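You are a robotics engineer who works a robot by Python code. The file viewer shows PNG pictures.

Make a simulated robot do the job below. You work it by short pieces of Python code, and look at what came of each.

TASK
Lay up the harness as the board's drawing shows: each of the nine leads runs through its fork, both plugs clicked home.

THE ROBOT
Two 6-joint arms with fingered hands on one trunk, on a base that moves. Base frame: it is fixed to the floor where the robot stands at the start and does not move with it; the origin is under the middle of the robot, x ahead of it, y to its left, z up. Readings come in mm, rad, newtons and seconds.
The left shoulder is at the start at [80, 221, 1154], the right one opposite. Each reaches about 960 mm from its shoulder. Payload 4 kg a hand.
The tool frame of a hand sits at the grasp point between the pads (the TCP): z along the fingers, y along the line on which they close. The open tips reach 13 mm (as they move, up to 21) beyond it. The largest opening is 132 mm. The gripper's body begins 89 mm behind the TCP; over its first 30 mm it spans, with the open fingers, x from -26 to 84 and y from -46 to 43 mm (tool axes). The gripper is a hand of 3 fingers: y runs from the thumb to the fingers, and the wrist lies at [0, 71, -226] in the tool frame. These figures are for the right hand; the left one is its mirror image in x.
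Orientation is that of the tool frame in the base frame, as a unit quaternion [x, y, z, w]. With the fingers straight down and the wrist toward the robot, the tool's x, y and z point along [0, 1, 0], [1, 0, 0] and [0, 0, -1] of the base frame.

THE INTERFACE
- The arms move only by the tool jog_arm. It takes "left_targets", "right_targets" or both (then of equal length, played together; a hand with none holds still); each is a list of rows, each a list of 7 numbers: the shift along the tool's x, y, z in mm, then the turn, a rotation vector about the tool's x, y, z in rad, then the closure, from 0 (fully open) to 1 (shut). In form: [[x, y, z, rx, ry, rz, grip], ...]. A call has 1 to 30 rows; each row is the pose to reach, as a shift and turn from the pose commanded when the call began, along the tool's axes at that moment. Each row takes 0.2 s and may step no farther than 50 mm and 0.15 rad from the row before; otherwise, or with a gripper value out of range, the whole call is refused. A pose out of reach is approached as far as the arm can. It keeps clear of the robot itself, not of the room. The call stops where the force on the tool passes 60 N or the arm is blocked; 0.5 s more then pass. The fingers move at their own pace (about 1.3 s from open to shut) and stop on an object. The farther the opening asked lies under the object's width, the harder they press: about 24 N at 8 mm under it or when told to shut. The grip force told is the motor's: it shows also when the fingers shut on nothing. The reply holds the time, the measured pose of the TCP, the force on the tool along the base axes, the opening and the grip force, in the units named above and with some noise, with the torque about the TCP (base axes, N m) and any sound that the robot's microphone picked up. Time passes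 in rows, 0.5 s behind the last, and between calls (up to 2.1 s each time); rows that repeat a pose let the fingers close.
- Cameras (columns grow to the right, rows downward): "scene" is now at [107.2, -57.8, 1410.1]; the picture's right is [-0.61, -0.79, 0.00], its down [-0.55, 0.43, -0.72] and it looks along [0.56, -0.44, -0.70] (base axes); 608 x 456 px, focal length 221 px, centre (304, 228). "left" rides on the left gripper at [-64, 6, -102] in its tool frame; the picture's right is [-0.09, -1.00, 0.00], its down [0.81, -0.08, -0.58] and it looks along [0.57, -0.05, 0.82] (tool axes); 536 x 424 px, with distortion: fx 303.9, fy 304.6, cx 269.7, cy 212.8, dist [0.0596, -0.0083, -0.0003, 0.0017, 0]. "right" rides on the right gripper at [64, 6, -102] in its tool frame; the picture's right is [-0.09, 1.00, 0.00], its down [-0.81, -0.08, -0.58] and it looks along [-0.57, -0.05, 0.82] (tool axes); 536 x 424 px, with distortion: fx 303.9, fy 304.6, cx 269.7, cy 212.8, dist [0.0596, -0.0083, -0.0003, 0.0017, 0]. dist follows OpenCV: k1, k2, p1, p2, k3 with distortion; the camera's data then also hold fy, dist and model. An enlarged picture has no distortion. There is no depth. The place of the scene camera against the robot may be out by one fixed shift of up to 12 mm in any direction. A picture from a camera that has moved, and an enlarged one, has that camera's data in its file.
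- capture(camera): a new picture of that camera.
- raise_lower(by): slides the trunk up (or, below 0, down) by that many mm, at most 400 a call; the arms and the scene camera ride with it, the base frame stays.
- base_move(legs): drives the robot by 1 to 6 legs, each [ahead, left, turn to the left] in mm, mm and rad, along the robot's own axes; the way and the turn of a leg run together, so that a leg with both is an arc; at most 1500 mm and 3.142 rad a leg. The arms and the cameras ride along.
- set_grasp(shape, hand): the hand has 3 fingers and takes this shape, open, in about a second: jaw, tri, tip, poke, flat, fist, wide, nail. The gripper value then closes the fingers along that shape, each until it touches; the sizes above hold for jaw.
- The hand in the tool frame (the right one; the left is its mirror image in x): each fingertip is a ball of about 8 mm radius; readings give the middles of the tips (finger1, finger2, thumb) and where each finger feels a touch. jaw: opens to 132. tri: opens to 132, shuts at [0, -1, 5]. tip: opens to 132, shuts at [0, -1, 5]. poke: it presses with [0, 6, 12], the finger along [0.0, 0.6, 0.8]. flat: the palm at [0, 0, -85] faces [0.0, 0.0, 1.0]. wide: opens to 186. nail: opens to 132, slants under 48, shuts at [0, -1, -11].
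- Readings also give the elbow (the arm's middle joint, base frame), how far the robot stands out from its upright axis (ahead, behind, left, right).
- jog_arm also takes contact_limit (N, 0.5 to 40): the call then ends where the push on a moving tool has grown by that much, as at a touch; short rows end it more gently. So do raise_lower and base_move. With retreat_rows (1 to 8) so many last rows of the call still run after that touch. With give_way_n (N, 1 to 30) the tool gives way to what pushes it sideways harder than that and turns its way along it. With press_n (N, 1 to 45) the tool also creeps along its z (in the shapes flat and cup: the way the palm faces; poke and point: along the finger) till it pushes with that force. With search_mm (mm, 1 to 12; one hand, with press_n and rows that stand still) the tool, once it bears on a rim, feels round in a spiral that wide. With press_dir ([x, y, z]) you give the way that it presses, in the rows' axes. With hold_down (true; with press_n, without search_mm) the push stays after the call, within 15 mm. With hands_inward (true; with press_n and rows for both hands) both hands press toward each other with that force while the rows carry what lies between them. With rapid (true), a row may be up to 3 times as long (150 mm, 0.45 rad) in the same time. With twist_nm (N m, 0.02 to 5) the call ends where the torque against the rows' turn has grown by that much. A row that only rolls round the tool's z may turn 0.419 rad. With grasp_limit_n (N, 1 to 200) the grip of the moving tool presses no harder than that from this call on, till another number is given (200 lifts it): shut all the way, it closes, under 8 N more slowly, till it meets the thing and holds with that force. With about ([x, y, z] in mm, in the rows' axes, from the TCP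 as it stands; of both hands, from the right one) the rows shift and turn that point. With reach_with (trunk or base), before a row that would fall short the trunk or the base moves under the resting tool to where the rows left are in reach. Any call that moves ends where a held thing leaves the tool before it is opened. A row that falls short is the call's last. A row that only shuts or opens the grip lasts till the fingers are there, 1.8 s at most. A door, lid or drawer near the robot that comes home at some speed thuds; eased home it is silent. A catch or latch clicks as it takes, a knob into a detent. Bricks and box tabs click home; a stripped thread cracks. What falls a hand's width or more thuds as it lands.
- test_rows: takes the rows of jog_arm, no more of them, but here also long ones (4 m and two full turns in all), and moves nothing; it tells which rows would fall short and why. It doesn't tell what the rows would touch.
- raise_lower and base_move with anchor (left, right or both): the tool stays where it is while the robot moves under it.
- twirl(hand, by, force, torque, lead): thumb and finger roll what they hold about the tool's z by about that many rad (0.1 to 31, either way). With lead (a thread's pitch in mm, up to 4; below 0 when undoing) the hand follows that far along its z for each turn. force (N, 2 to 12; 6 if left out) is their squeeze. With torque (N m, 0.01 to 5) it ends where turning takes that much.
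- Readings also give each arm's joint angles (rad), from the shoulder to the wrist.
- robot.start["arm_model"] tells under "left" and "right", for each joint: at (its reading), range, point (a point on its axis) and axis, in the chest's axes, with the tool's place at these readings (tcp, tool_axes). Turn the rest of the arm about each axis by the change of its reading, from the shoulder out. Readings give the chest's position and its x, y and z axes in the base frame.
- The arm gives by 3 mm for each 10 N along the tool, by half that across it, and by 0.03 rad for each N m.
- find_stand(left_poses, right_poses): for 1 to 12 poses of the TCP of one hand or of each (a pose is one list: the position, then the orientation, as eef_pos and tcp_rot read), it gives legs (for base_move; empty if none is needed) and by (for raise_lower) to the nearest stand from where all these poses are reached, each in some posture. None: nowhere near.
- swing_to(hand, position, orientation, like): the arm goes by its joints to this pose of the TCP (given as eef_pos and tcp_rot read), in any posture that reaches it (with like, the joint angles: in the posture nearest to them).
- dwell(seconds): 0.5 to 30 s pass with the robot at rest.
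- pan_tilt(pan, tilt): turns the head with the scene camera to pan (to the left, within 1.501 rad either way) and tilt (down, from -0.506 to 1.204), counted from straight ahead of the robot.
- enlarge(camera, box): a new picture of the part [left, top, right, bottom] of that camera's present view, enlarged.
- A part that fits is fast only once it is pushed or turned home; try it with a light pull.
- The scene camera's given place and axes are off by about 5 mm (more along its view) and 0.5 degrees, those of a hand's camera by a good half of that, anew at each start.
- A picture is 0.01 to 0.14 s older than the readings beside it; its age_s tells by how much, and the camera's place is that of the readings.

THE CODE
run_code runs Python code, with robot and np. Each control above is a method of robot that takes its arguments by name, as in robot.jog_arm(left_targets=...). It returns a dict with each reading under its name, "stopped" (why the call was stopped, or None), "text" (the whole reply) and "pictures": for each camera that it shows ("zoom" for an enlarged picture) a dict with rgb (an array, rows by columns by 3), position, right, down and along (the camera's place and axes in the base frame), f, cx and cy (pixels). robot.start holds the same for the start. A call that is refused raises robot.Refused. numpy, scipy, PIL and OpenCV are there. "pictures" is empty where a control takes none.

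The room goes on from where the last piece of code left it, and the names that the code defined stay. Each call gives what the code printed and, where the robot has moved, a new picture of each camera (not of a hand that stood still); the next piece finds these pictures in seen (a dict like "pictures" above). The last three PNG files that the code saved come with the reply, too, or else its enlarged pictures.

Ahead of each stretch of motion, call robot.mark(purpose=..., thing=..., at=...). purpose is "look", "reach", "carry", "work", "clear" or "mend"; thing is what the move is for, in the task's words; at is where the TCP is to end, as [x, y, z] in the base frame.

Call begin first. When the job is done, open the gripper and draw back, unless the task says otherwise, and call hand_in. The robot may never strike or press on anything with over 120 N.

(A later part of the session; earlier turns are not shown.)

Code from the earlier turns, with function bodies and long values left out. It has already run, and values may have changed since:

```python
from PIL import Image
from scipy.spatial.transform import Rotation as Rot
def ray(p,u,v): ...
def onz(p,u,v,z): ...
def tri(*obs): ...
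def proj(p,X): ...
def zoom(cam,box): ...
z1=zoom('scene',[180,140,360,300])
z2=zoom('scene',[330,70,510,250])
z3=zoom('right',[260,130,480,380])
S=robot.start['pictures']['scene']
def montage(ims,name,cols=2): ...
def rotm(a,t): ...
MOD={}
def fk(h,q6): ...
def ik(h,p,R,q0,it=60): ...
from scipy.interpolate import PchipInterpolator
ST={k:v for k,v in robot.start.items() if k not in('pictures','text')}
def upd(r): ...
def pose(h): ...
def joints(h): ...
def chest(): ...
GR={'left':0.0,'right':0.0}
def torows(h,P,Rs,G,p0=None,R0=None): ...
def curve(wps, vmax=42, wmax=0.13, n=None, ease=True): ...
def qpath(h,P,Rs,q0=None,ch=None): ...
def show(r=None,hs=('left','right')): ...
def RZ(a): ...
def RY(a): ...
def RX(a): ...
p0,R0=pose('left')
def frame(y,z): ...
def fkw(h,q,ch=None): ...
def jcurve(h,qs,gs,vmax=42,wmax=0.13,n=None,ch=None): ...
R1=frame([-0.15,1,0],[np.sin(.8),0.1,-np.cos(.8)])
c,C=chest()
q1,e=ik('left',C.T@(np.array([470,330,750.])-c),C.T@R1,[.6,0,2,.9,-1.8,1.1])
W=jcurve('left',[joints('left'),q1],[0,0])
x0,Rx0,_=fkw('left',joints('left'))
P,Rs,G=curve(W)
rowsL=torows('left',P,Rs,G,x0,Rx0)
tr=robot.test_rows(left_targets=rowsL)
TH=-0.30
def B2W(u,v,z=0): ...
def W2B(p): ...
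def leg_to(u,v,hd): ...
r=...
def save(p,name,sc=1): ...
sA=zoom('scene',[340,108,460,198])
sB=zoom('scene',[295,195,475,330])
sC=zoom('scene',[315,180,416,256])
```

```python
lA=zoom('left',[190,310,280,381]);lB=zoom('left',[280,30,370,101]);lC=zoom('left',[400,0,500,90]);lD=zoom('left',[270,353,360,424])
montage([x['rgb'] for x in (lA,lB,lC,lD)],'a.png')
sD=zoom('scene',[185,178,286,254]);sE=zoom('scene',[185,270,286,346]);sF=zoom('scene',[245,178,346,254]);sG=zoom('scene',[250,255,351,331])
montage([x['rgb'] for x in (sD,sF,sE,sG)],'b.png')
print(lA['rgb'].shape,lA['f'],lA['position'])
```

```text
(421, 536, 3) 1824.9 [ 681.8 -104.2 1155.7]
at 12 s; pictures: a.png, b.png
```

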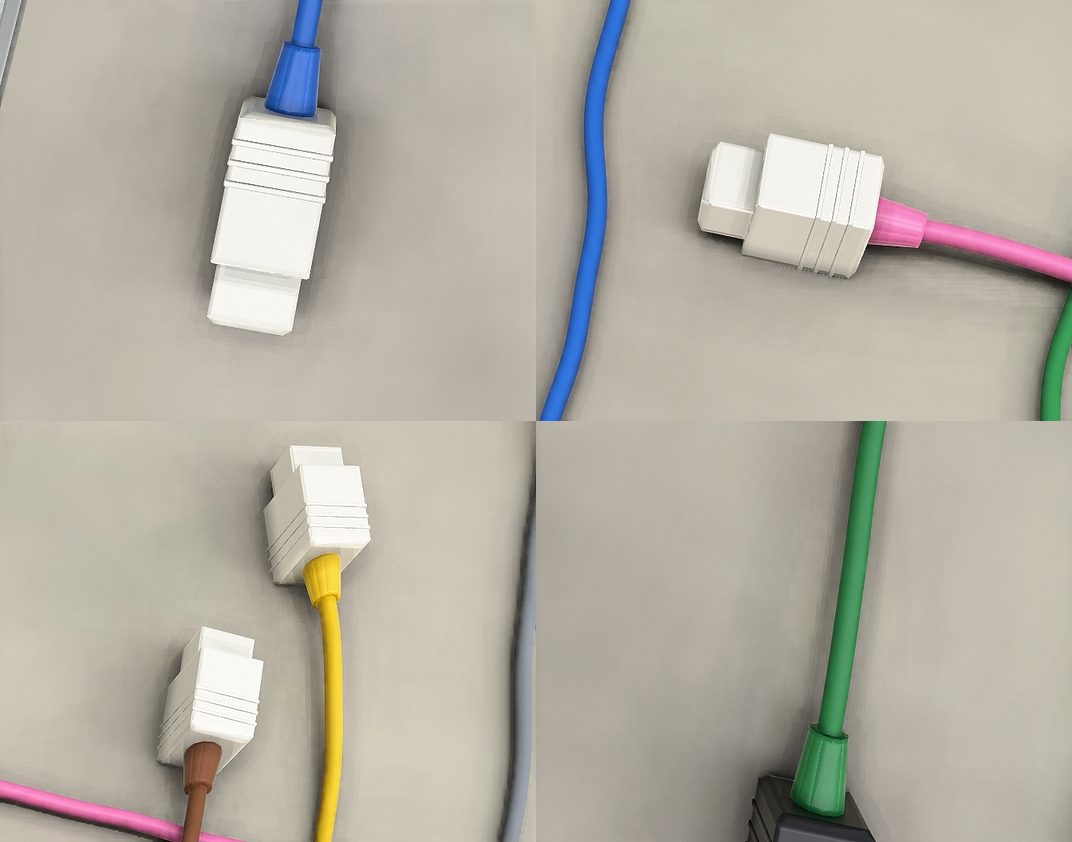

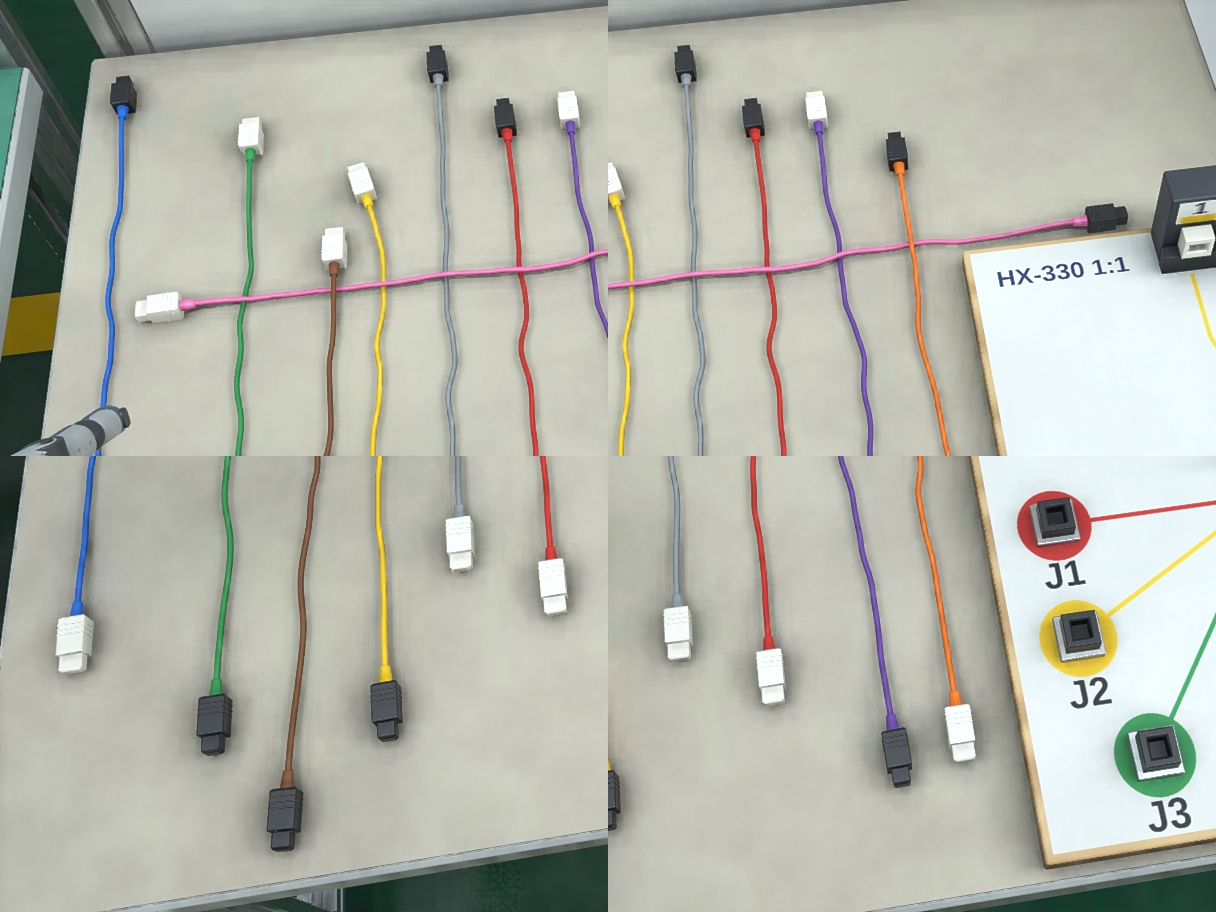

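```python
def crop(p,box,sc):
    im=Image.fromarray(p['rgb']).crop(box);return np.array(im.resize((im.width*sc,im.height*sc),Image.BICUBIC))
zo=zoom('scene',[270,205,310,235]);zo2=zoom('scene',[235,208,275,238])
lE=zoom('left',[440,60,536,136]);lF=zoom('left',[350,40,446,116])
montage([zo['rgb'],zo2['rgb'],lE['rgb'],lF['rgb']],'a.png')
montage([crop(sE,(40,140,110,230),5),crop(sD,(125,270,205,350),5),crop(sD,(310,150,390,280),4)],'b.png',3)
print(zo['f'])
```

```text
3365.7
at 12 s; pictures: a.png, b.png
```

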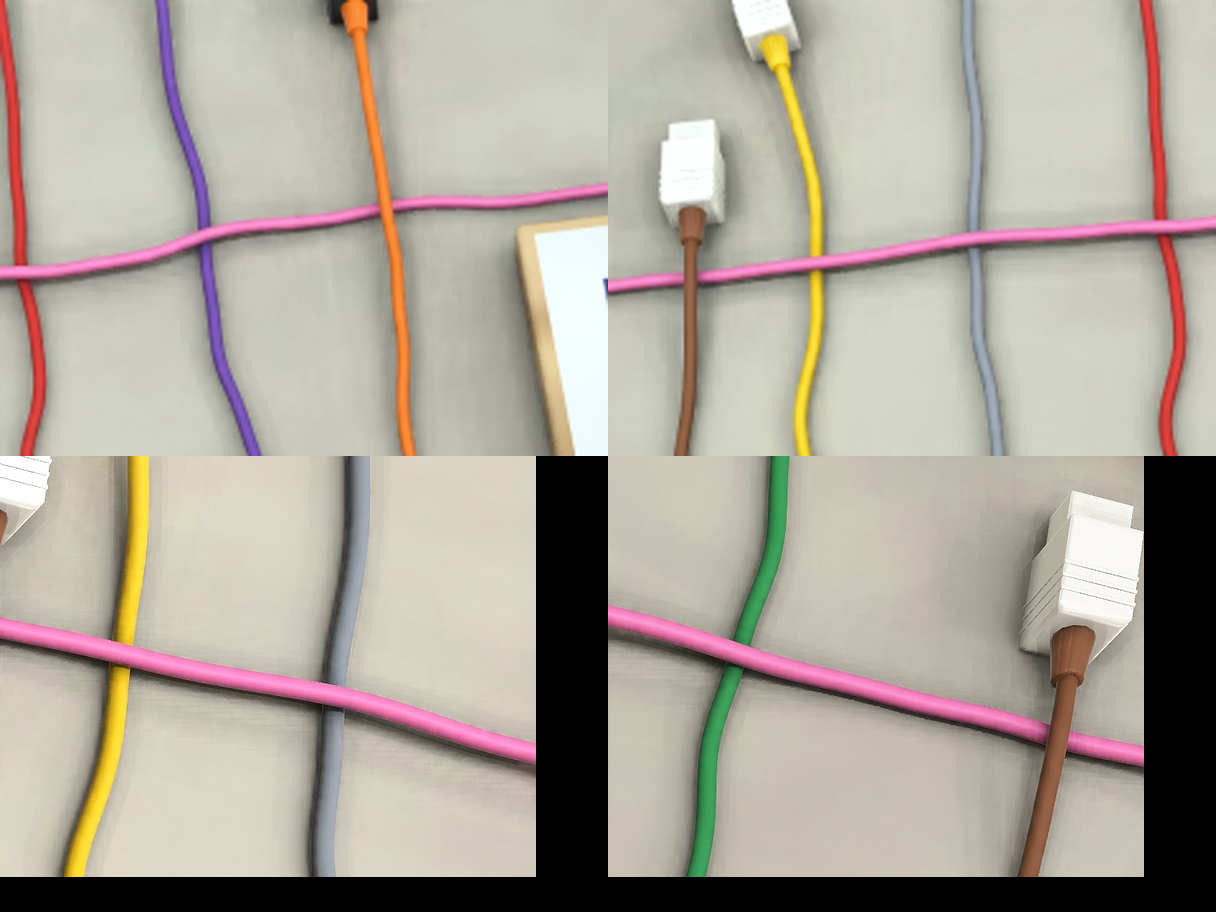

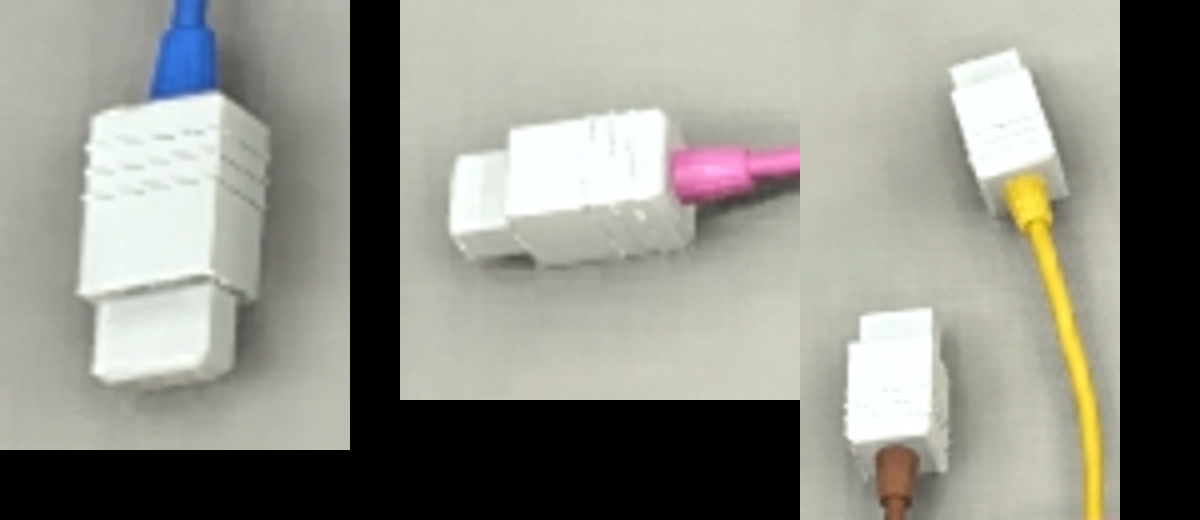

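```python
def T(*o):
    X,e=tri(*o);return W2B(X).round(1),e
cE=lambda x,y:(sE,40+x/5-.4,140+y/5-.4);cD=lambda x,y:(sD,125+(x-400)/5-.4,270+y/5-.4)
for a,b in [((242,112),(93,113)),((335,121),(220,92)),((309,279),(212,275)),((211,264),(80,295))]: print('blueW',T((lA,*a),cE(*b)))
for a,b in [((770,135),(510,130)),((884,157),(665,110)),((871,228),(667,197)),((756,205),(507,217)),((742,253),(535,266)),((851,279),(692,250))]: print('pinkW',T((lB,a[0]-536,a[1]),cD(*b)))
print('scene-scene')
for n,a,b in [('J4',(258,391),(566/2,692/2)),('J5',(305,378),(711/2,668/2)),('J6',(349,366),(854/2,646/2)),('J9',(360,289),(1007/2,356/2)),('bBR',(290,230),(897/2,69/2))]: print(n,T((z2,*a),(sB,*b)))
for n,a,b in [('J4',(226,186),(566/2,692/2)),('J5',(201,239),(711/2,668/2)),('J6',(181,278),(854/2,646/2)),('J9',(243,366),(1007/2,356/2)),('J3',(271,88),(316/2,733/2))]: print(n,T((z3,*a),(sB,*b)))
for n,a,b in [('bBL',(409,122),(63/2,170/2)),('bFL',(546,327),(188/2,862/2))]: print(n,T((z1,*a),(sB,*b)))
```

```text
blueW (array([629.2, 109.6, 874. ]), [4.4, 4.4])
blueW (array([630.2,  95.8, 872.2]), [4.3, 4.3])
blueW (array([608.2,  94.9, 871.4]), [4.2, 4.2])
blueW (array([607.9, 109.4, 872.4]), [4.4, 4.4])
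pinkW (array([914.9,  77.5, 881.3]), [3.5, 3.5])
pinkW (array([917. ,  56.9, 879.1]), [3.1, 3.1])
pinkW (array([903.3,  56.6, 877.7]), [2.7, 2.7])
pinkW (array([900.6,  77.3, 881. ]), [3.1, 3.1])
pinkW (array([898.8,  77.1, 870.6]), [3.1, 3.1])
pinkW (array([900.9,  56.6, 866.9]), [2.8, 2.8])
scene-scene
J4 (array([ 518.6, -536.3,  888.4]), [0.5, 0.5])
J5 (array([ 519. , -617.2,  886.1]), [0.4, 0.4])
J6 (array([ 519.1, -698.3,  883.4]), [0.9, 0.9])
J9 (array([ 667.9, -864.6,  884.7]), [0.1, 0.1])
bBR (array([ 884.5, -902.8,  880.7]), [1.5, 1.5])
J4 (array([ 525.3, -539.6,  873.2]), [4.6, 4.6])
J5 (array([ 522.5, -619.2,  879.6]), [2.7, 2.7])
J6 (array([ 525. , -706.9,  866.8]), [3.3, 3.3])
J9 (array([ 673.5, -871. ,  875.2]), [2.0, 2.0])
J3 (array([ 519.3, -400.2,  891.1]), [2.2, 2.2])
bBL (array([ 895.1, -330.9,  875.6]), [0.8, 0.8])
bFL (array([ 470.4, -326.4,  870.9]), [0.2, 0.2])
at 12 s; pictures: none, as the robot has not moved
```

```python
ZB=872
def Pz(p,u,v,z): return W2B(onz(p,u,v,z)).round(1)
ends=[(330,525),(415,515),(499,504),(584,493),(668,483),(751,472),(835,462),(917,452),(999,441)]
for e in ends: print(Pz(sC,e[0]/2,e[1]/2,ZB))
print('hdr base',Pz(sC,268/2,522/2,ZB),Pz(sC,1050/2,428/2,ZB))
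for z in (890,895,900,905): print(z,Pz(sC,341/2,470/2,z),Pz(sC,1025/2,382/2,z))
for z in (925,935,945): print('top',z,Pz(sC,274/2,319/2,z),Pz(sC,288/2,380/2,z),Pz(sC,1115/2,279/2,z))
for n,e in dict(A=(423,409),B=(594,386),C=(759,364)).items(): print(n,Pz(sB,e[0]/2,e[1]/2,ZB))
for n,e in dict(J1=(198,472),J2=(227,596),J3=(316,733),J4=(566,692),J5=(711,668),J6=(854,646),J7=(1096,608),J8=(1076,472),J9=(1007,356)).items(): print(n,Pz(sB,e[0]/2,e[1]/2,ZB+16))
for e in [(63,170),(188,862),(897,69)]: print(Pz(sB,e[0]/2,e[1]/2,ZB))
PL={}
for n,p,e in [('blueK',sD,(123,92)),('greenW',sD,(250,133)),('brownW',sD,(333,245)),('yellowW',sD,(360,181)),('greyK',sD,(437,62)),('redK',sD,(505,115)),('purpleW',sD,(569,106)),('pinkW',sD,(163,303)),('orangeK',sF,(289,150)),('pinkK',sF,(494,214)),
   ('blueW',sE,(71,179)),('greenK',sE,(212,257)),('brownK',sE,(284,350)),('yellowK',sE,(385,240)),('greyW',sE,(458,75)),('redW',sE,(552,119)),('purpleK',sG,(289,288)),('orangeW',sG,(352,266))]:
    PL[n]=Pz(p,*e,874);print(n,PL[n])
for c_ in 'blue green brown yellow grey red purple orange pink'.split(): print(c_,np.linalg.norm(PL[c_+'W']-PL[c_+'K']))
h1=zoom('scene',[334,203,372,231]);h2=zoom('scene',[345,238,420,266]);
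montage([h1['rgb'],h2['rgb']],'a.png')
```

```text
[ 853.  -492.2  872. ]
[ 852.4 -524.   872. ]
[ 852.3 -555.8  872. ]
[ 852.1 -588.   872. ]
[ 851.6 -620.   872. ]
[ 851.5 -651.9  872. ]
[ 851.  -684.2  872. ]
[ 850.5 -715.9  872. ]
[ 850.5 -747.9  872. ]
hdr base [ 857.9 -470.1  872. ] [ 853.2 -769.   872. ]
890 [ 864.4 -496.5  890. ] [ 863.3 -756.4  890. ]
895 [ 861.2 -494.9  895. ] [ 860.  -753.1  895. ]
900 [ 857.9 -493.3  900. ] [ 856.8 -749.9  900. ]
905 [ 854.6 -491.7  905. ] [ 853.5 -746.6  905. ]
top 925 [ 909.6 -478.   925. ] [ 882.2 -476.4  925. ] [ 879.6 -783.9  925. ]
top 935 [ 902.2 -474.9  935. ] [ 875.1 -473.3  935. ] [ 872.6 -776.7  935. ]
top 945 [ 894.7 -471.8  945. ] [ 868.1 -470.2  945. ] [ 865.5 -769.6  945. ]
A [ 694.4 -514.7  872. ]
B [ 693.  -620.2  872. ]
C [ 691.5 -723.8  872. ]
J1 [ 669.5 -371.8  888. ]
J2 [ 596.4 -372.6  888. ]
J3 [ 518.4 -402.3  888. ]
J4 [ 518.3 -536.7  888. ]
J5 [ 518.3 -616.6  888. ]
J6 [ 517.5 -696.2  888. ]
J7 [ 516.4 -834.2  888. ]
J8 [ 591.4 -864.3  888. ]
J9 [ 666.6 -862.   888. ]
[ 898.1 -330.6  872. ]
[ 470.4 -326.2  872. ]
[ 891.4 -908.9  872. ]
blueK [1125.6  114.3  874. ]
greenW [1066.6   12.7  874. ]
brownW [948.3 -51.1 874. ]
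yellowW [1005.3  -71.7  874. ]
greyK [1118.5 -135.3  874. ]
redK [1053.6 -185.8  874. ]
purpleW [1055.  -236.7  874. ]
pinkW [916.   69.8 874. ]
orangeK [1000.7 -293.6  874. ]
pinkK [ 915.6 -437.6  874. ]
blueW [615.3 104.6 874. ]
greenK [556.9  19.6 874. ]
brownK [500.1 -22.3 874. ]
yellowK [550.7 -79.5 874. ]
greyW [ 643.  -126.8  874. ]
redW [ 606.3 -182.1  874. ]
purpleK [ 547.5 -252.   874. ]
orangeW [ 554.3 -291.   874. ]
blue 510.3921825420134
green 509.7467018039449
brown 449.1243480373781
yellow 454.66691104587755
grey 475.5759665920893
red 447.3153026669219
purple 507.73057816129216
orange 446.4075716203748
pink 507.40015766651084
at 12 s; pictures: a.png
```

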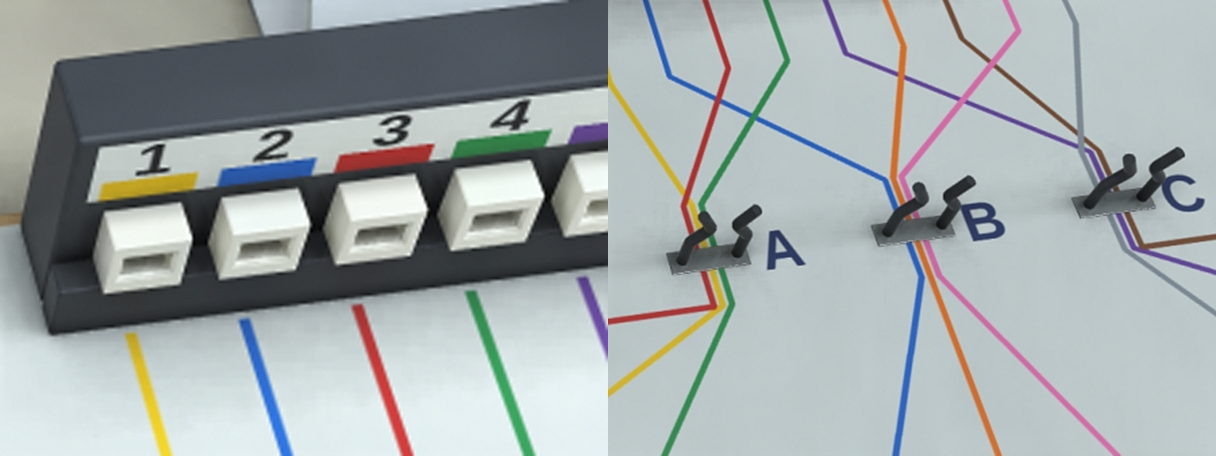

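```python
robot.mark(purpose='reach',thing='orange lead',at=ST['left_eef_pos'])
r=upd(robot.set_grasp(shape='tip',hand='left'));print(r['text'])
f1=zoom('scene',[130,225,220,295]);save(f1,'a.png',1.5)
```

```text
t: 13.3
left_eef_pos: [709.3, -113.9, 1037.6]
left_tcp_rot: [0.075, 0.918, -0.033, 0.389]
left_contact_force: [1.0, -0.2, 0.9]
left_ft_torque: [0.04, -0.01, 0.03]
left_grip_width: 131.8
left_grasp_force: 0.1
left_shape: tip
left_fingertips: [[-11.4, 73.5, 5.2], [11.5, 73.4, 4.7], [-0.3, -75.5, 3.1]]
left_joint angles: [0.627, -0.232, 0.0, 2.29, 0.979, -1.651, 1.082]
left_elbow: [254.8, -118.4, 1072.0]
right_eef_pos: [283.3, -684.6, 1513.2]
right_tcp_rot: [0.805, 0.593, -0.001, -0.001]
right_contact_force: [0.3, 0.5, -0.9]
right_ft_torque: [0.01, 0.03, 0.02]
right_grip_width: 131.7
right_grasp_force: 0.1
right_shape: jaw
right_fingertips: [[10.8, 74.1, 4.6], [-11.4, 73.5, 6.2], [0.1, -74.6, 4.6]]
right_joint angles: [0.487, 1.4, 0.0, 2.215, 0.339, 2.007, -0.237]
right_elbow: [432.7, -791.0, 1418.7]
trunk travel left (down, up): [-696.0, 144.0]
robot x, y, heading: [159.7, -290.9, -0.304]
stands out: [499.0, 290.0, 445.0, 471.0]
chest position: [161.6, -290.7, 1443.6]
chest axes: [[0.954, -0.2998, -0.0019], [0.2998, 0.954, 0.0005], [0.0017, -0.001, 1.0]]
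head pan, tilt: [-0.152, 1.0]
at 13 s; pictures: scene, a.png
```

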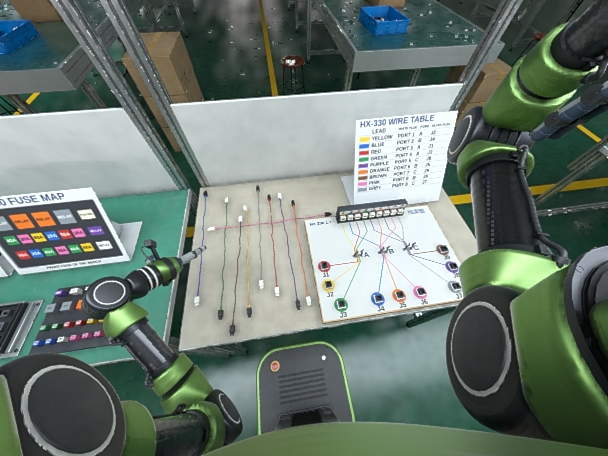

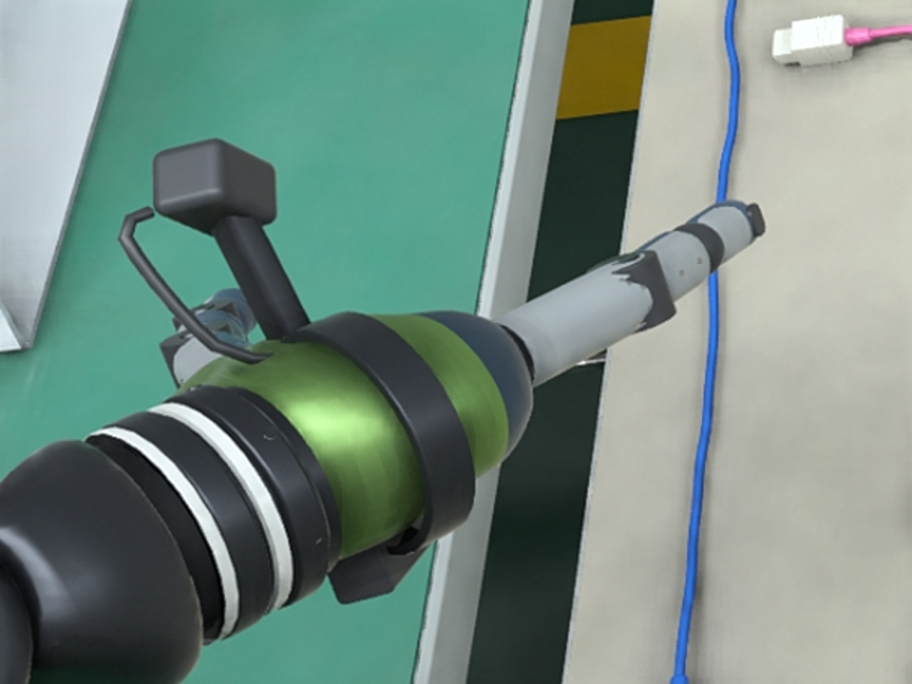

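```python
U=np.array([1.,0,0]);V=np.array([0,1.,0]);Zv=np.array([0,0,1.])
def chB(u,v,hd=0,z=1444): return np.array([u,v,z],float),RZ(hd)   # chest in bench frame
def chestB():
    c,C=chest();return W2B(c),RZ(-TH)@C
def poseB(h):
    p,R=pose(h);return W2B(p),RZ(-TH)@R
def grasp_R(nose,up,alpha,ys):
    # fingers tilt from -up toward nose by alpha; y = ys*(up x nose)
    nose=np.array(nose,float);up=np.array(up,float)
    return frame(ys*np.cross(up,nose),-up*np.cos(alpha)+nose*np.sin(alpha))
SEEDS=[[0,.4,1.6,a,-1.4,b] for a in(-1,0,1) for b in(-2.4,-1.2,0,1.2,2.4)]
def solve(h,p,R,ch,seeds=None):
    c,C=ch;best=None
    for s in (seeds or SEEDS):
        q,e=ik(h,C.T@(np.array(p,float)-c),C.T@R,s,40)
        if e<2e-3 and q[4]<0: return q,e
        if q[4]<0 and(best is None or e<best[1]): best=(q,e)
    return best
def marg(h,q):
    m=MOD[h];x=np.minimum(q-m['lo'],m['hi']-q);x[2]=min(q[2]-0.45,m['hi'][2]-q[2]);return x.min()
def rep(n,h,p,R,ch):
    q,e=solve(h,p,R,ch);P=fkw(h,q,ch)[2]
    print(f'{n:22s}{h:6s}',q.round(2),'err %.3f'%e,'marg %.2f'%marg(h,q),'elbow',P[2].round(0),'wrist',P[4].round(0))
d=np.radians
for ch in (chB(240,-230),chB(260,-100),):
    print(ch[0])
    rep('brownW','left',[948,-51,872],grasp_R(U,Zv,d(35),1),ch)
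    rep('brownK','right',[500,-22,872],grasp_R(-U,Zv,d(30),1),ch)
    rep('orangeK','left',[1000,-294,872],grasp_R(U,Zv,d(45),1),ch)
    rep('orangeW','right',[554,-291,872],grasp_R(-U,Zv,d(20),1),ch)
    rep('greenW','left',[1066,12,872],grasp_R(U,Zv,d(35),1),ch)
    rep('greyK','left',[1118,-135,872],grasp_R(U,Zv,d(45),1),ch)
for ch in (chB(240,-230),chB(240,-450),chB(240,-620)):
    print(ch[0])
    rep('port7 L','left',[845,-684,900],grasp_R(U,Zv,d(35),1),ch)
    rep('port6 R','right',[845,-652,900],grasp_R(U,Zv,d(20),1),ch)
    rep('port6 R35','right',[845,-652,900],grasp_R(U,Zv,d(35),1),ch)
    rep('J9 R','right',[667,-862,905],grasp_R(-Zv,-U,d(30),1),ch)
    rep('J5 L fwd','left',[518,-617,905],grasp_R(-Zv,-U,d(45),1),ch)
    rep('J5 L side','left',[518,-617,905],grasp_R(-Zv,V,d(45),1),ch)
    rep('J5 L side-','left',[518,-617,905],grasp_R(-Zv,V,d(45),-1),ch)
```

```text
[ 240. -230. 1444.]
brownW                left   [ 0.06  0.34  1.2   0.82 -1.14  1.08] err 0.000 marg 0.75 elbow [ 478.    0. 1104.] wrist [ 819.   20. 1057.]
brownK                right  [-0.88  0.22  1.4   0.81 -1.35  2.58] err 0.000 marg 0.43 elbow [ 394. -358. 1087.] wrist [ 613.  -93. 1067.]
orangeK               left   [-0.39  0.61  0.69  0.88 -0.53  1.07] err 0.000 marg 0.24 elbow [ 545. -102. 1159.] wrist [ 841. -223. 1032.]
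orangeW               right  [-0.28 -0.15  1.87  0.78 -1.76  2.12] err 0.000 marg 0.25 elbow [ 301. -456. 1068.] wrist [ 631. -362. 1084.]
greenW                left   [ 0.15  0.74  0.56  0.91 -1.03  0.83] err 0.053 marg 0.11 elbow [ 596.   32. 1195.] wrist [ 914.   78. 1069.]
greyK                 left   [-0.09  0.76  0.5   0.94 -0.68  0.84] err 0.183 marg 0.05 elbow [ 602.  -34. 1199.] wrist [ 915.  -61. 1058.]
[ 260. -100. 1444.]
brownW                left   [-0.21  0.31  1.25  0.71 -0.96  1.31] err 0.000 marg 0.80 elbow [ 484.   90. 1099.] wrist [ 819.   20. 1057.]
brownK                right  [-0.69 -0.07  1.74  0.84 -1.53  2.49] err 0.000 marg 0.48 elbow [ 348. -312. 1068.] wrist [ 613.  -93. 1067.]
orangeK               left   [-0.6   0.93  0.08  1.35 -0.21  0.65] err 0.065 marg -0.37 elbow [ 605.  -62. 1252.] wrist [ 829. -215. 1041.]
orangeW               right  [ 0.14 -0.23  1.95  0.74 -2.01  1.8 ] err 0.041 marg 0.00 elbow [ 291. -314. 1070.] wrist [ 631. -362. 1084.]
greenW                left   [-0.06  0.77  0.47  0.95 -0.86  0.9 ] err 0.000 marg 0.02 elbow [ 625.  103. 1202.] wrist [ 937.   83. 1057.]
greyK                 left   [-0.29  0.74  0.53  0.75 -0.52  1.13] err 0.236 marg 0.08 elbow [ 608.   41. 1195.] wrist [ 911.  -50. 1060.]
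[ 240. -230. 1444.]
port7 L               left   [-0.98  0.82  0.59  0.03 -0.48  2.28] err 0.280 marg 0.14 elbow [ 484. -258. 1217.] wrist [ 668. -534. 1123.]
port6 R               right  [ 0.28  0.24  1.51 -0.61 -1.27 -1.69] err 0.000 marg 0.74 elbow [ 438. -486. 1089.] wrist [ 768. -581. 1112.]
port6 R35             right  [ 0.32  0.1   1.61 -0.59 -1.02 -1.53] err 0.000 marg 0.96 elbow [ 389. -474. 1075.] wrist [ 716. -581. 1085.]
J9 R                  right  [ 1.26  0.38  1.03  1.08 -1.92  0.01] err 0.000 marg 0.09 elbow [ 371. -617. 1111.] wrist [ 472. -933. 1018.]
J5 L fwd              left   [-1.51  0.79  0.58 -0.68 -2.01  0.14] err 0.168 marg 0.00 elbow [ 335. -300. 1206.] wrist [ 355. -626. 1098.]
J5 L side             left   [-1.29  0.23  1.38 -0.68 -0.83 -1.29] err 0.000 marg 0.58 elbow [ 352. -128. 1088.] wrist [ 447. -457. 1065.]
J5 L side-            left   [-1.03  0.41  1.12  1.   -1.42  0.62] err 0.000 marg 0.59 elbow [ 413. -166. 1115.] wrist [ 589. -457. 1065.]
[ 240. -450. 1444.]
port7 L               left   [-0.77  0.5   1.04  0.26 -0.67  1.98] err 0.000 marg 0.59 elbow [ 471. -377. 1133.] wrist [ 716. -613. 1085.]
port6 R               right  [-0.2   0.21  1.54 -0.75 -1.57 -1.32] err 0.000 marg 0.43 elbow [ 431. -648. 1086.] wrist [ 768. -581. 1112.]
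port6 R35             right  [-0.22  0.07  1.64 -0.83 -1.37 -1.1 ] err 0.000 marg 0.63 elbow [ 380. -657. 1073.] wrist [ 716. -581. 1085.]
J9 R                  right  [ 1.04 -0.2   1.73  1.16 -1.78  0.23] err 0.000 marg 0.23 elbow [ 300. -639. 1069.] wrist [ 472. -933. 1018.]
J5 L fwd              left   [-1.49  0.22  1.42 -0.86 -2.01 -0.13] err 0.315 marg 0.00 elbow [ 327. -346. 1086.] wrist [ 353. -689. 1069.]
J5 L side             left   [-1.06 -0.32  1.96 -0.45 -0.73 -1.6 ] err 0.000 marg 0.60 elbow [ 278. -158. 1076.] wrist [ 447. -457. 1065.]
J5 L side-            left   [-0.7  -0.07  1.74  1.01 -1.77  0.57] err 0.000 marg 0.24 elbow [ 326. -236. 1068.] wrist [ 589. -457. 1065.]
[ 240. -620. 1444.]
port7 L               left   [-0.49  0.19  1.49  0.47 -0.91  1.7 ] err 0.000 marg 1.04 elbow [ 413. -450. 1083.] wrist [ 716. -613. 1085.]
port6 R               right  [-0.52  0.38  1.3  -0.77 -1.75 -1.04] err 0.000 marg 0.26 elbow [ 470. -753. 1111.] wrist [ 768. -581. 1112.]
port6 R35             right  [-0.58  0.25  1.41 -0.89 -1.61 -0.83] err 0.000 marg 0.40 elbow [ 427. -769. 1091.] wrist [ 716. -581. 1085.]
J9 R                  right  [ 0.54 -0.52  1.96  1.2  -1.28  0.33] err 0.000 marg 0.61 elbow [ 185. -761. 1100.] wrist [ 472. -933. 1018.]
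J5 L fwd              left   [-1.45 -0.24  1.91 -0.91 -2.01 -0.2 ] err 0.305 marg 0.00 elbow [ 312. -347. 1071.] wrist [ 353. -689. 1069.]
J5 L side             left   [-0.42 -0.65  2.16  0.44 -0.57 -2.67] err 0.000 marg 0.34 elbow [ 138. -318. 1123.] wrist [ 447. -457. 1064.]
J5 L side-            left   [-0.2  -0.28  1.94  0.93 -2.01  0.25] err 0.212 marg 0.00 elbow [ 252. -385. 1073.] wrist [ 589. -455. 1066.]
at 13 s; pictures: none, as the robot has not moved
```

```python
def seg_d(a,b,c,e):
    t=np.linspace(0,1,9)[:,None];A=a+(b-a)*t;Bq=c+(e-c)*t
    return np.linalg.norm(A[:,None]-Bq[None],axis=2).min()
def caps(h,q,ch):
    x,R,P=fkw(h,q,ch);s=1 if h=='right' else -1
    T_=lambda *v:x+R@np.array(v,float)
    return [(P[1],P[2],62),(P[2],P[3],62),(P[3],P[4],52),(P[4],P[5],55),(P[5],T_(0,0,-115),48),(T_(64*s,6,-102),T_(64*s,6,-125),26),(T_(0,0,-100),T_(0,0,-45),38),(T_(0,0,-45),T_(0,0,-5),22)]
def armgap(qL,qR,ch):
    return min(seg_d(a,b,c,e)-r1-r2 for a,b,r1 in caps('left',qL,ch) for c,e,r2 in caps('right',qR,ch))
def lowgap(h,q,ch,zt=872):
    m=1e9
    for a,b,r in caps(h,q,ch)[:6]:
        for t in (0,.5,1):
            p=a+(b-a)*t;m=min(m,np.hypot(max(0,465-p[0]),max(0,p[2]-zt))-r)
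    return m
def plan(left=None,right=None,vmax=42,wmax=0.13,ease=True,n=None,verbose=True):
    W={};N=n or 0
    for h,w in(('left',left),('right',right)):
        if w is None: continue
        p0,R0=poseB(h);W[h]=[(p0,R0,GR[h])]+[(np.array(a,float),b,c) for a,b,c in w]
        N=max(N,len(curve(W[h],vmax,wmax,None,ease)[0]))
    ch=chestB();out={};Q={}
    for h in('left','right'):
        if h in W:
            P,Rs,G=curve(W[h],vmax,wmax,N,ease);out[h]=(P,Rs,G)
            Q[h],er=qpath(h,P,Rs,ch=ch)
            if verbose: print(h,'rows',N,'ikerr %.3f'%er.max(),'marg %.2f'%min(marg(h,q) for q in Q[h]),'dq %.2f'%np.abs(np.diff(np.r_[[joints(h)],Q[h]],axis=0)).max(),'low %.0f'%min(lowgap(h,q,ch) for q in Q[h]),'qend',Q[h][-1].round(2))
        else: Q[h]=np.array([joints(h)]*N)
    if verbose: print('armgap %.0f'%min(armgap(a,b,ch) for a,b in zip(Q['left'],Q['right'])))
    return out
def rows_of(pl,i0=0,i1=30):
    kw={}
    for h,(P,Rs,G) in pl.items():
        p0,R0=poseB(h) if i0==0 else (P[i0-1],Rs[i0-1])
        kw[h+'_targets']=torows(h,P[i0:i1],Rs[i0:i1],G[i0:i1],p0,R0)
    return kw
def test(pl):
    N=len(next(iter(pl.values()))[0]);idx=np.unique(np.linspace(0,N-1,min(N,30)).round().astype(int))
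    print(robot.test_rows(**rows_of({h:(P[idx],Rs[idx],G[idx]) for h,(P,Rs,G) in pl.items()}))['text'].split('\nleft fingertips')[0].split('\nright fingertips')[0])
def run(pl,**k):
    N=len(next(iter(pl.values()))[0]);nc=(N+29)//30;b=np.linspace(0,N,nc+1).round().astype(int)
    for i0,i1 in zip(b[:-1],b[1:]):
        r=upd(robot.jog_arm(**rows_of(pl,i0,i1),**k))
        for h in pl: GR[h]=float(pl[h][2][i1-1])
        if r['stopped']: print('STOPPED',r['stopped']);break
    extra=[l for l in r['text'].split('\n') if not l.startswith(('t:','left_','right_','trunk travel','robot x','stands out','chest ','head pan'))]
    if extra: print(extra)
    return r
def mark(purpose,thing,pB): robot.mark(purpose=purpose,thing=thing,at=[round(float(x),1) for x in B2W(*pB)])
def sh(*hs):
    for h in hs or('left','right'):
        p,R=poseB(h);print('t',ST['t'],h,p.round(1),'F',W2B(ST[h+'_contact_force']).round(1),'w',ST[h+'_grip_width'],'gf',ST[h+'_grasp_force'],'tips',ST[h+'_fingertips'],[ (k,v) for k,v in ST.items() if k.startswith(h) and 'touch' in k])
RL=grasp_R(U,Zv,d(48),1)
pl=plan(left=[([880,-150,1020],RL,0.5),([985,-294,950],RL,0.72)]);test(pl)
mark('reach','black plug of the orange lead',[985,-294,950])
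r=run(pl);sh('left')
print(robot.capture(camera='left')['text'])
```

```text
left rows 14 ikerr 0.000 marg 0.29 dq 0.16 low 107 qend [-0.4   0.46  1.16  0.59 -0.72  1.39]
armgap 308
every row is in reach
["left joints allow a turn about the tool's z of: [5.061, -0.698]"]
t 16.7 left [ 985.4 -293.5  951.5] F [-0.1  0.9  0.3] w 34.9 gf 0.1 tips [[-12.2, 26.2, 4.8], [12.3, 26.0, 4.9], [-0.8, -26.2, 3.9]] []
taken
at 17 s; pictures: scene, left
```

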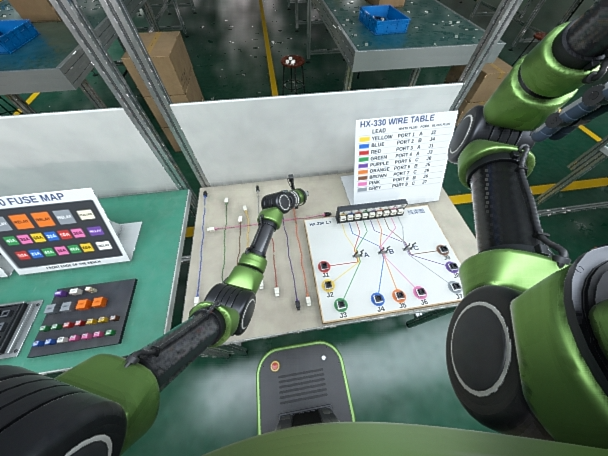

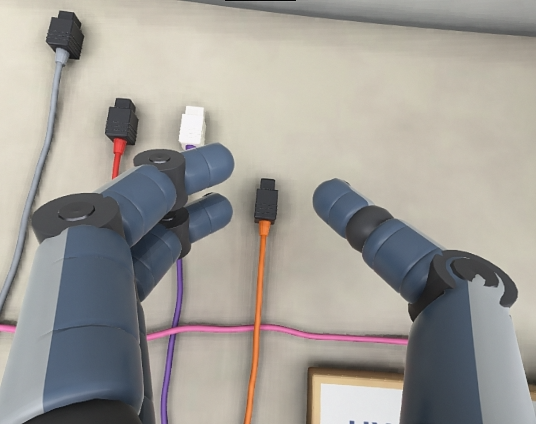

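```python
mA=zoom('left',[222,165,312,236]);mB=zoom('left',[145,90,235,161]);mC=zoom('left',[75,85,165,156]);mD=zoom('left',[20,0,110,71])
montage([x['rgb'] for x in (mA,mB,mC,mD)],'a.png')
save(mA,'b.png',2)
L1=robot.capture(camera='left')['pictures']['left']
print(W2B(L1['position']),W2B(L1['along']))
for t in ST['left_fingertips']:
    p,R=pose('left');print(proj(L1,p+R@np.array(t)))
```

```text
[ 951.809 -288.298 1067.6  ] [ 0.224 -0.052 -0.973]
[202.585 156.596]
[205.247 209.366]
[332.116 193.769]
at 17 s; pictures: a.png, b.png
```

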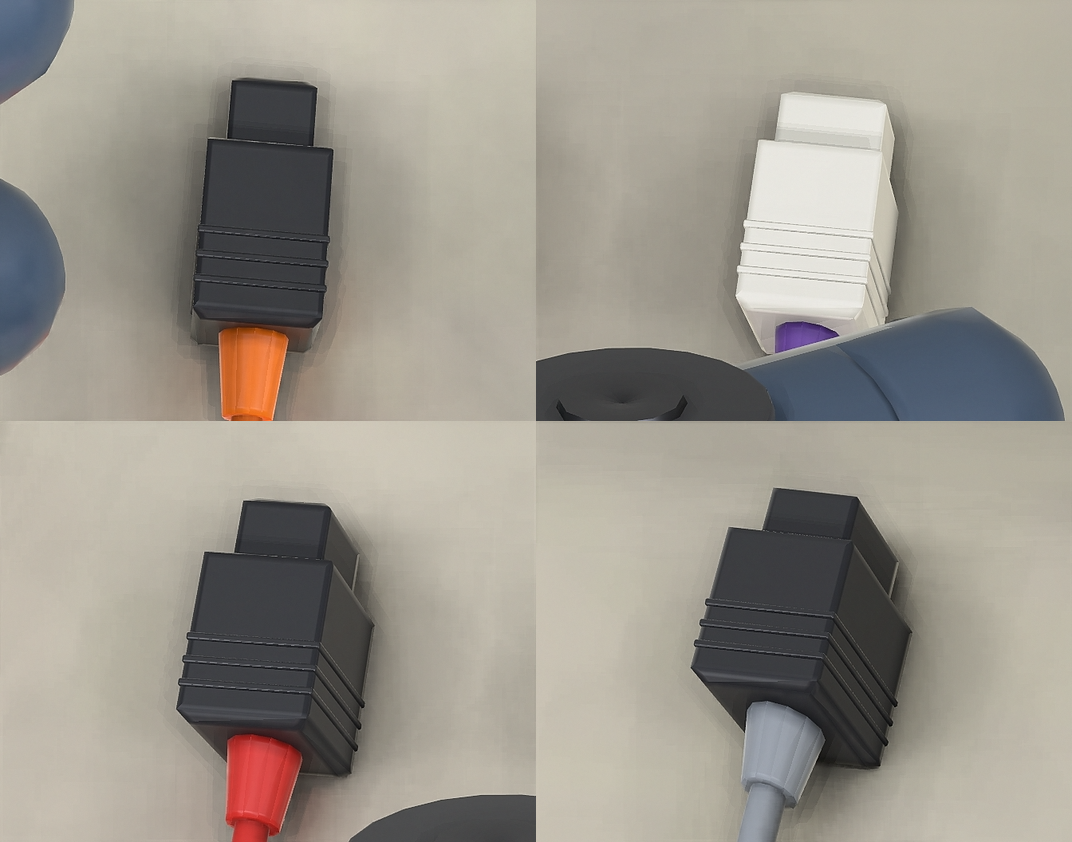

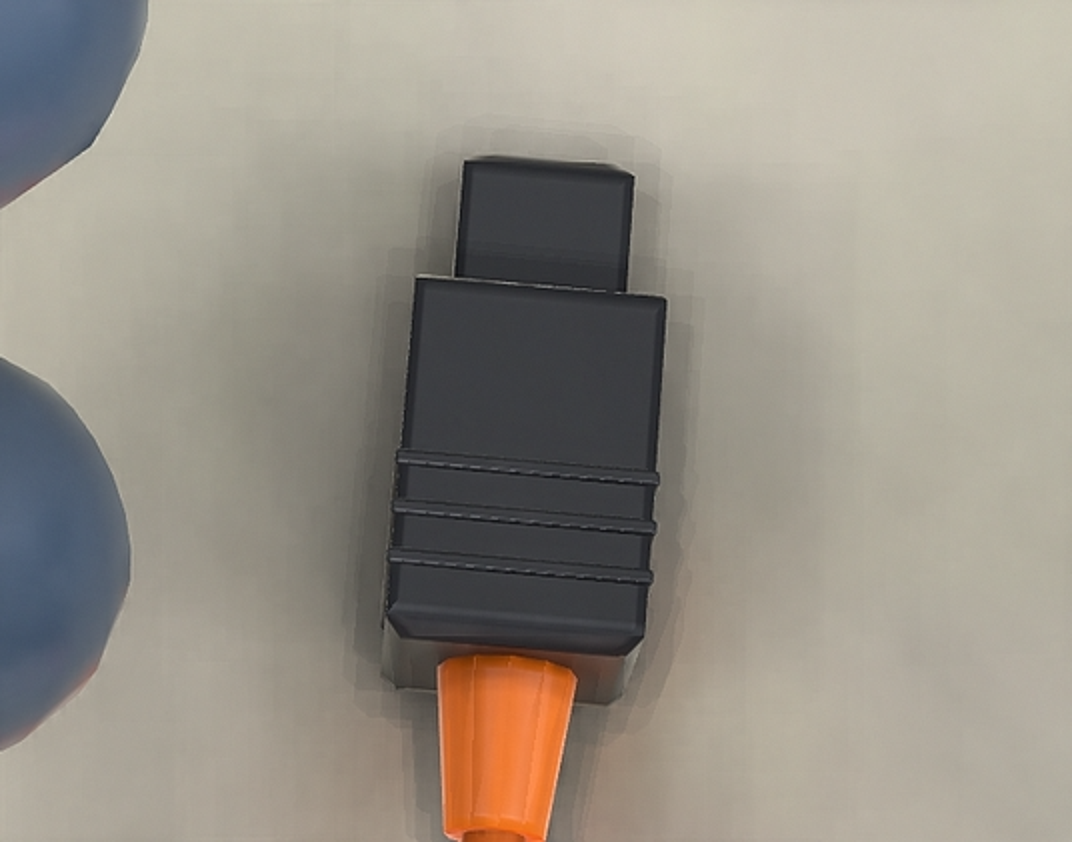

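```python
def tool_on(h,p,u,v,x):
    P,R=pose(h);o,dd=ray(p,u,v);o=R.T@(o-P);dd=R.T@dd;return (o+dd*(x-o[0])/dd[0]).round(1)
t1=zoom('left',[300,160,536,347]);t2=zoom('left',[20,120,256,307])
save(t1,'a.png',2);save(t2,'b.png',2)
for uv in [(334,200),(370,229),(405,252),(450,275),(470,420)]: print('thumb',tool_on('left',L1,*uv,-0.8))
print('thumb hub',tool_on('left',L1,478,270,-11))
for uv in [(213,163),(175,175),(130,200),(90,235),(70,380)]: print('f1',tool_on('left',L1,*uv,-12.2))
print(tool_on('left',L1,159,157,-20),tool_on('left',L1,76,211,-22))
```

```text
thumb [ -0.8 -26.2  -0.8]
thumb [ -0.8 -35.8 -18.2]
thumb [ -0.8 -44.  -29.1]
thumb [ -0.8 -54.1 -38. ]
thumb [ -0.8 -38.3 -76.1]
thumb hub [-11.  -52.8 -45.9]
f1 [-12.2  21.6   0.2]
f1 [-12.2  32.6 -11. ]
f1 [-12.2  41.3 -27.7]
f1 [-12.2  44.8 -43.9]
f1 [-12.2  31.9 -77.7]
[-20.   36.  -14.4] [-22.   43.6 -47.6]
at 17 s; pictures: a.png, b.png
```

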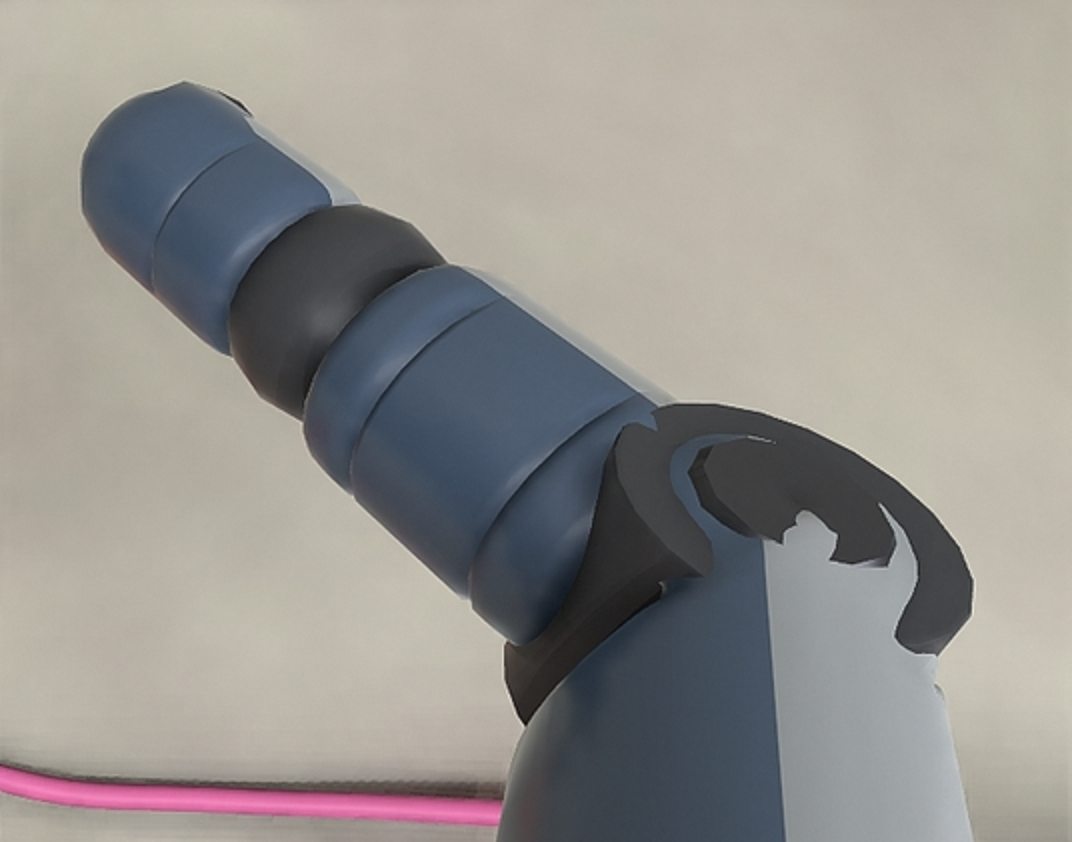

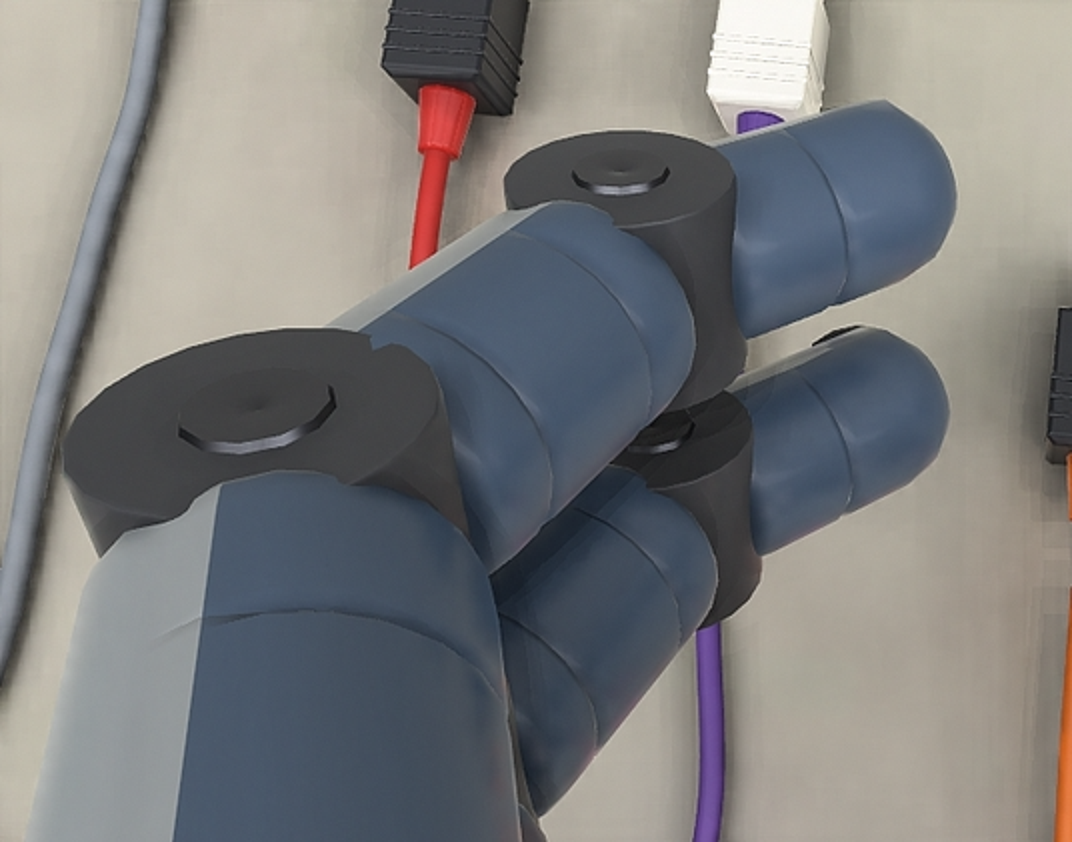

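```python
ch=chestB()
for z in (872,930,970):
  for al in (0,10,20):
    rep(f'orangeW z{z} a{al}','right',[554,-291,z],grasp_R(-U,Zv,d(al),1),ch)
print(W2B(onz(S,251,377,0)),W2B(onz(S,229,385,0)))
```

```text
orangeW z872 a0       right  [-0.37 -0.34  2.08  0.65 -1.47  1.96] err 0.000 marg 0.49 elbow [ 233. -483. 1079.] wrist [ 554. -362. 1098.]
orangeW z872 a10      right  [-0.32 -0.24  1.99  0.71 -1.63  2.04] err 0.000 marg 0.37 elbow [ 267. -468. 1071.] wrist [ 593. -362. 1094.]
orangeW z872 a20      right  [-0.28 -0.15  1.87  0.78 -1.76  2.12] err 0.000 marg 0.25 elbow [ 301. -456. 1068.] wrist [ 631. -362. 1084.]
orangeW z930 a0       right  [-0.37 -0.32  2.23  0.64 -1.61  2.06] err 0.000 marg 0.33 elbow [ 241. -480. 1077.] wrist [ 554. -362. 1156.]
orangeW z930 a10      right  [-0.32 -0.22  2.14  0.73 -1.76  2.15] err 0.000 marg 0.24 elbow [ 275. -465. 1070.] wrist [ 593. -362. 1152.]
orangeW z930 a20      right  [-0.28 -0.13  2.02  0.81 -1.88  2.24] err 0.000 marg 0.13 elbow [ 308. -454. 1068.] wrist [ 631. -362. 1142.]
orangeW z970 a0       right  [-0.37 -0.28  2.33  0.65 -1.72  2.14] err 0.000 marg 0.24 elbow [ 253. -476. 1074.] wrist [ 554. -362. 1196.]
orangeW z970 a10      right  [-0.32 -0.18  2.23  0.75 -1.86  2.24] err 0.000 marg 0.15 elbow [ 288. -461. 1069.] wrist [ 593. -362. 1192.]
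orangeW z970 a20      right  [-0.28 -0.1   2.12  0.84 -1.96  2.34] err 0.000 marg 0.05 elbow [ 319. -451. 1068.] wrist [ 631. -362. 1182.]
[497.051 137.153   0.   ] [502.532 252.719   0.   ]
at 17 s; pictures: none, as the robot has not moved
```

```python
RR=grasp_R(-U,Zv,0,1)
pS=[575,-345,1010]
q,e=solve('right',pS,RR,ch);print(q,e)
like=[q[0],q[1],0.0,*q[2:]]
mark('reach','white plug of the orange lead',[556,-291,935])
try:
    r=upd(robot.swing_to(hand='right',position=B2W(*pS).tolist(),orientation=Rot.from_matrix(RZ(TH)@RR).as_quat().tolist(),like=[float(x) for x in like]))
    show()
    if not r['stopped'] and joints('right')[4]<0:
        pl=plan(right=[([560,-305,965],RR,0.55),([556,-291,935],RR,0.75)]);r=run(pl);sh()
except robot.Refused as e: print('refused',e)
```

```text
[-0.143 -0.211  2.395  0.754 -1.948  2.083] 3.0020551360301508e-05
t 26.0 stopped None base [159.7, -290.9, -0.304] chest [161.7, -290.7, 1442.7]
left [854.2, -571.7, 950.9] [0.137, 0.903, -0.061, 0.402] F [-0.3, 0.3, 0.3] w 36.6 0.0 q [-0.403  0.449  1.176  0.583 -0.721  1.398]
right [448.0, -500.0, 1011.5] [0.989, -0.15, -0.001, -0.001] F [-0.1, -0.1, -0.1] w 131.7 0.0 q [-0.138 -0.211  2.4    0.759 -1.955  2.084]
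right rows 4 ikerr 0.000 marg 0.11 dq 0.13 low 130 qend [-0.36 -0.31  2.24  0.65 -1.63  2.07]
armgap 61
["right joints allow a turn about the tool's z of: [0.873, -0.524]"]
t 27.3 left [ 985.  -293.7  951. ] F [-0.6 -0.6  0.3] w 36.6 gf 0.0 tips [[-12.2, 26.2, 4.8], [12.3, 26.0, 4.9], [-0.3, -27.7, 3.9]] []
t 27.3 right [ 555.6 -289.4  934.4] F [0.5 0.1 0.5] w 49.6 gf 3.2 tips [[12.1, 32.9, 4.5], [-12.1, 32.7, 4.7], [-0.7, -34.6, 3.9]] []
at 28 s; pictures: scene, right
```

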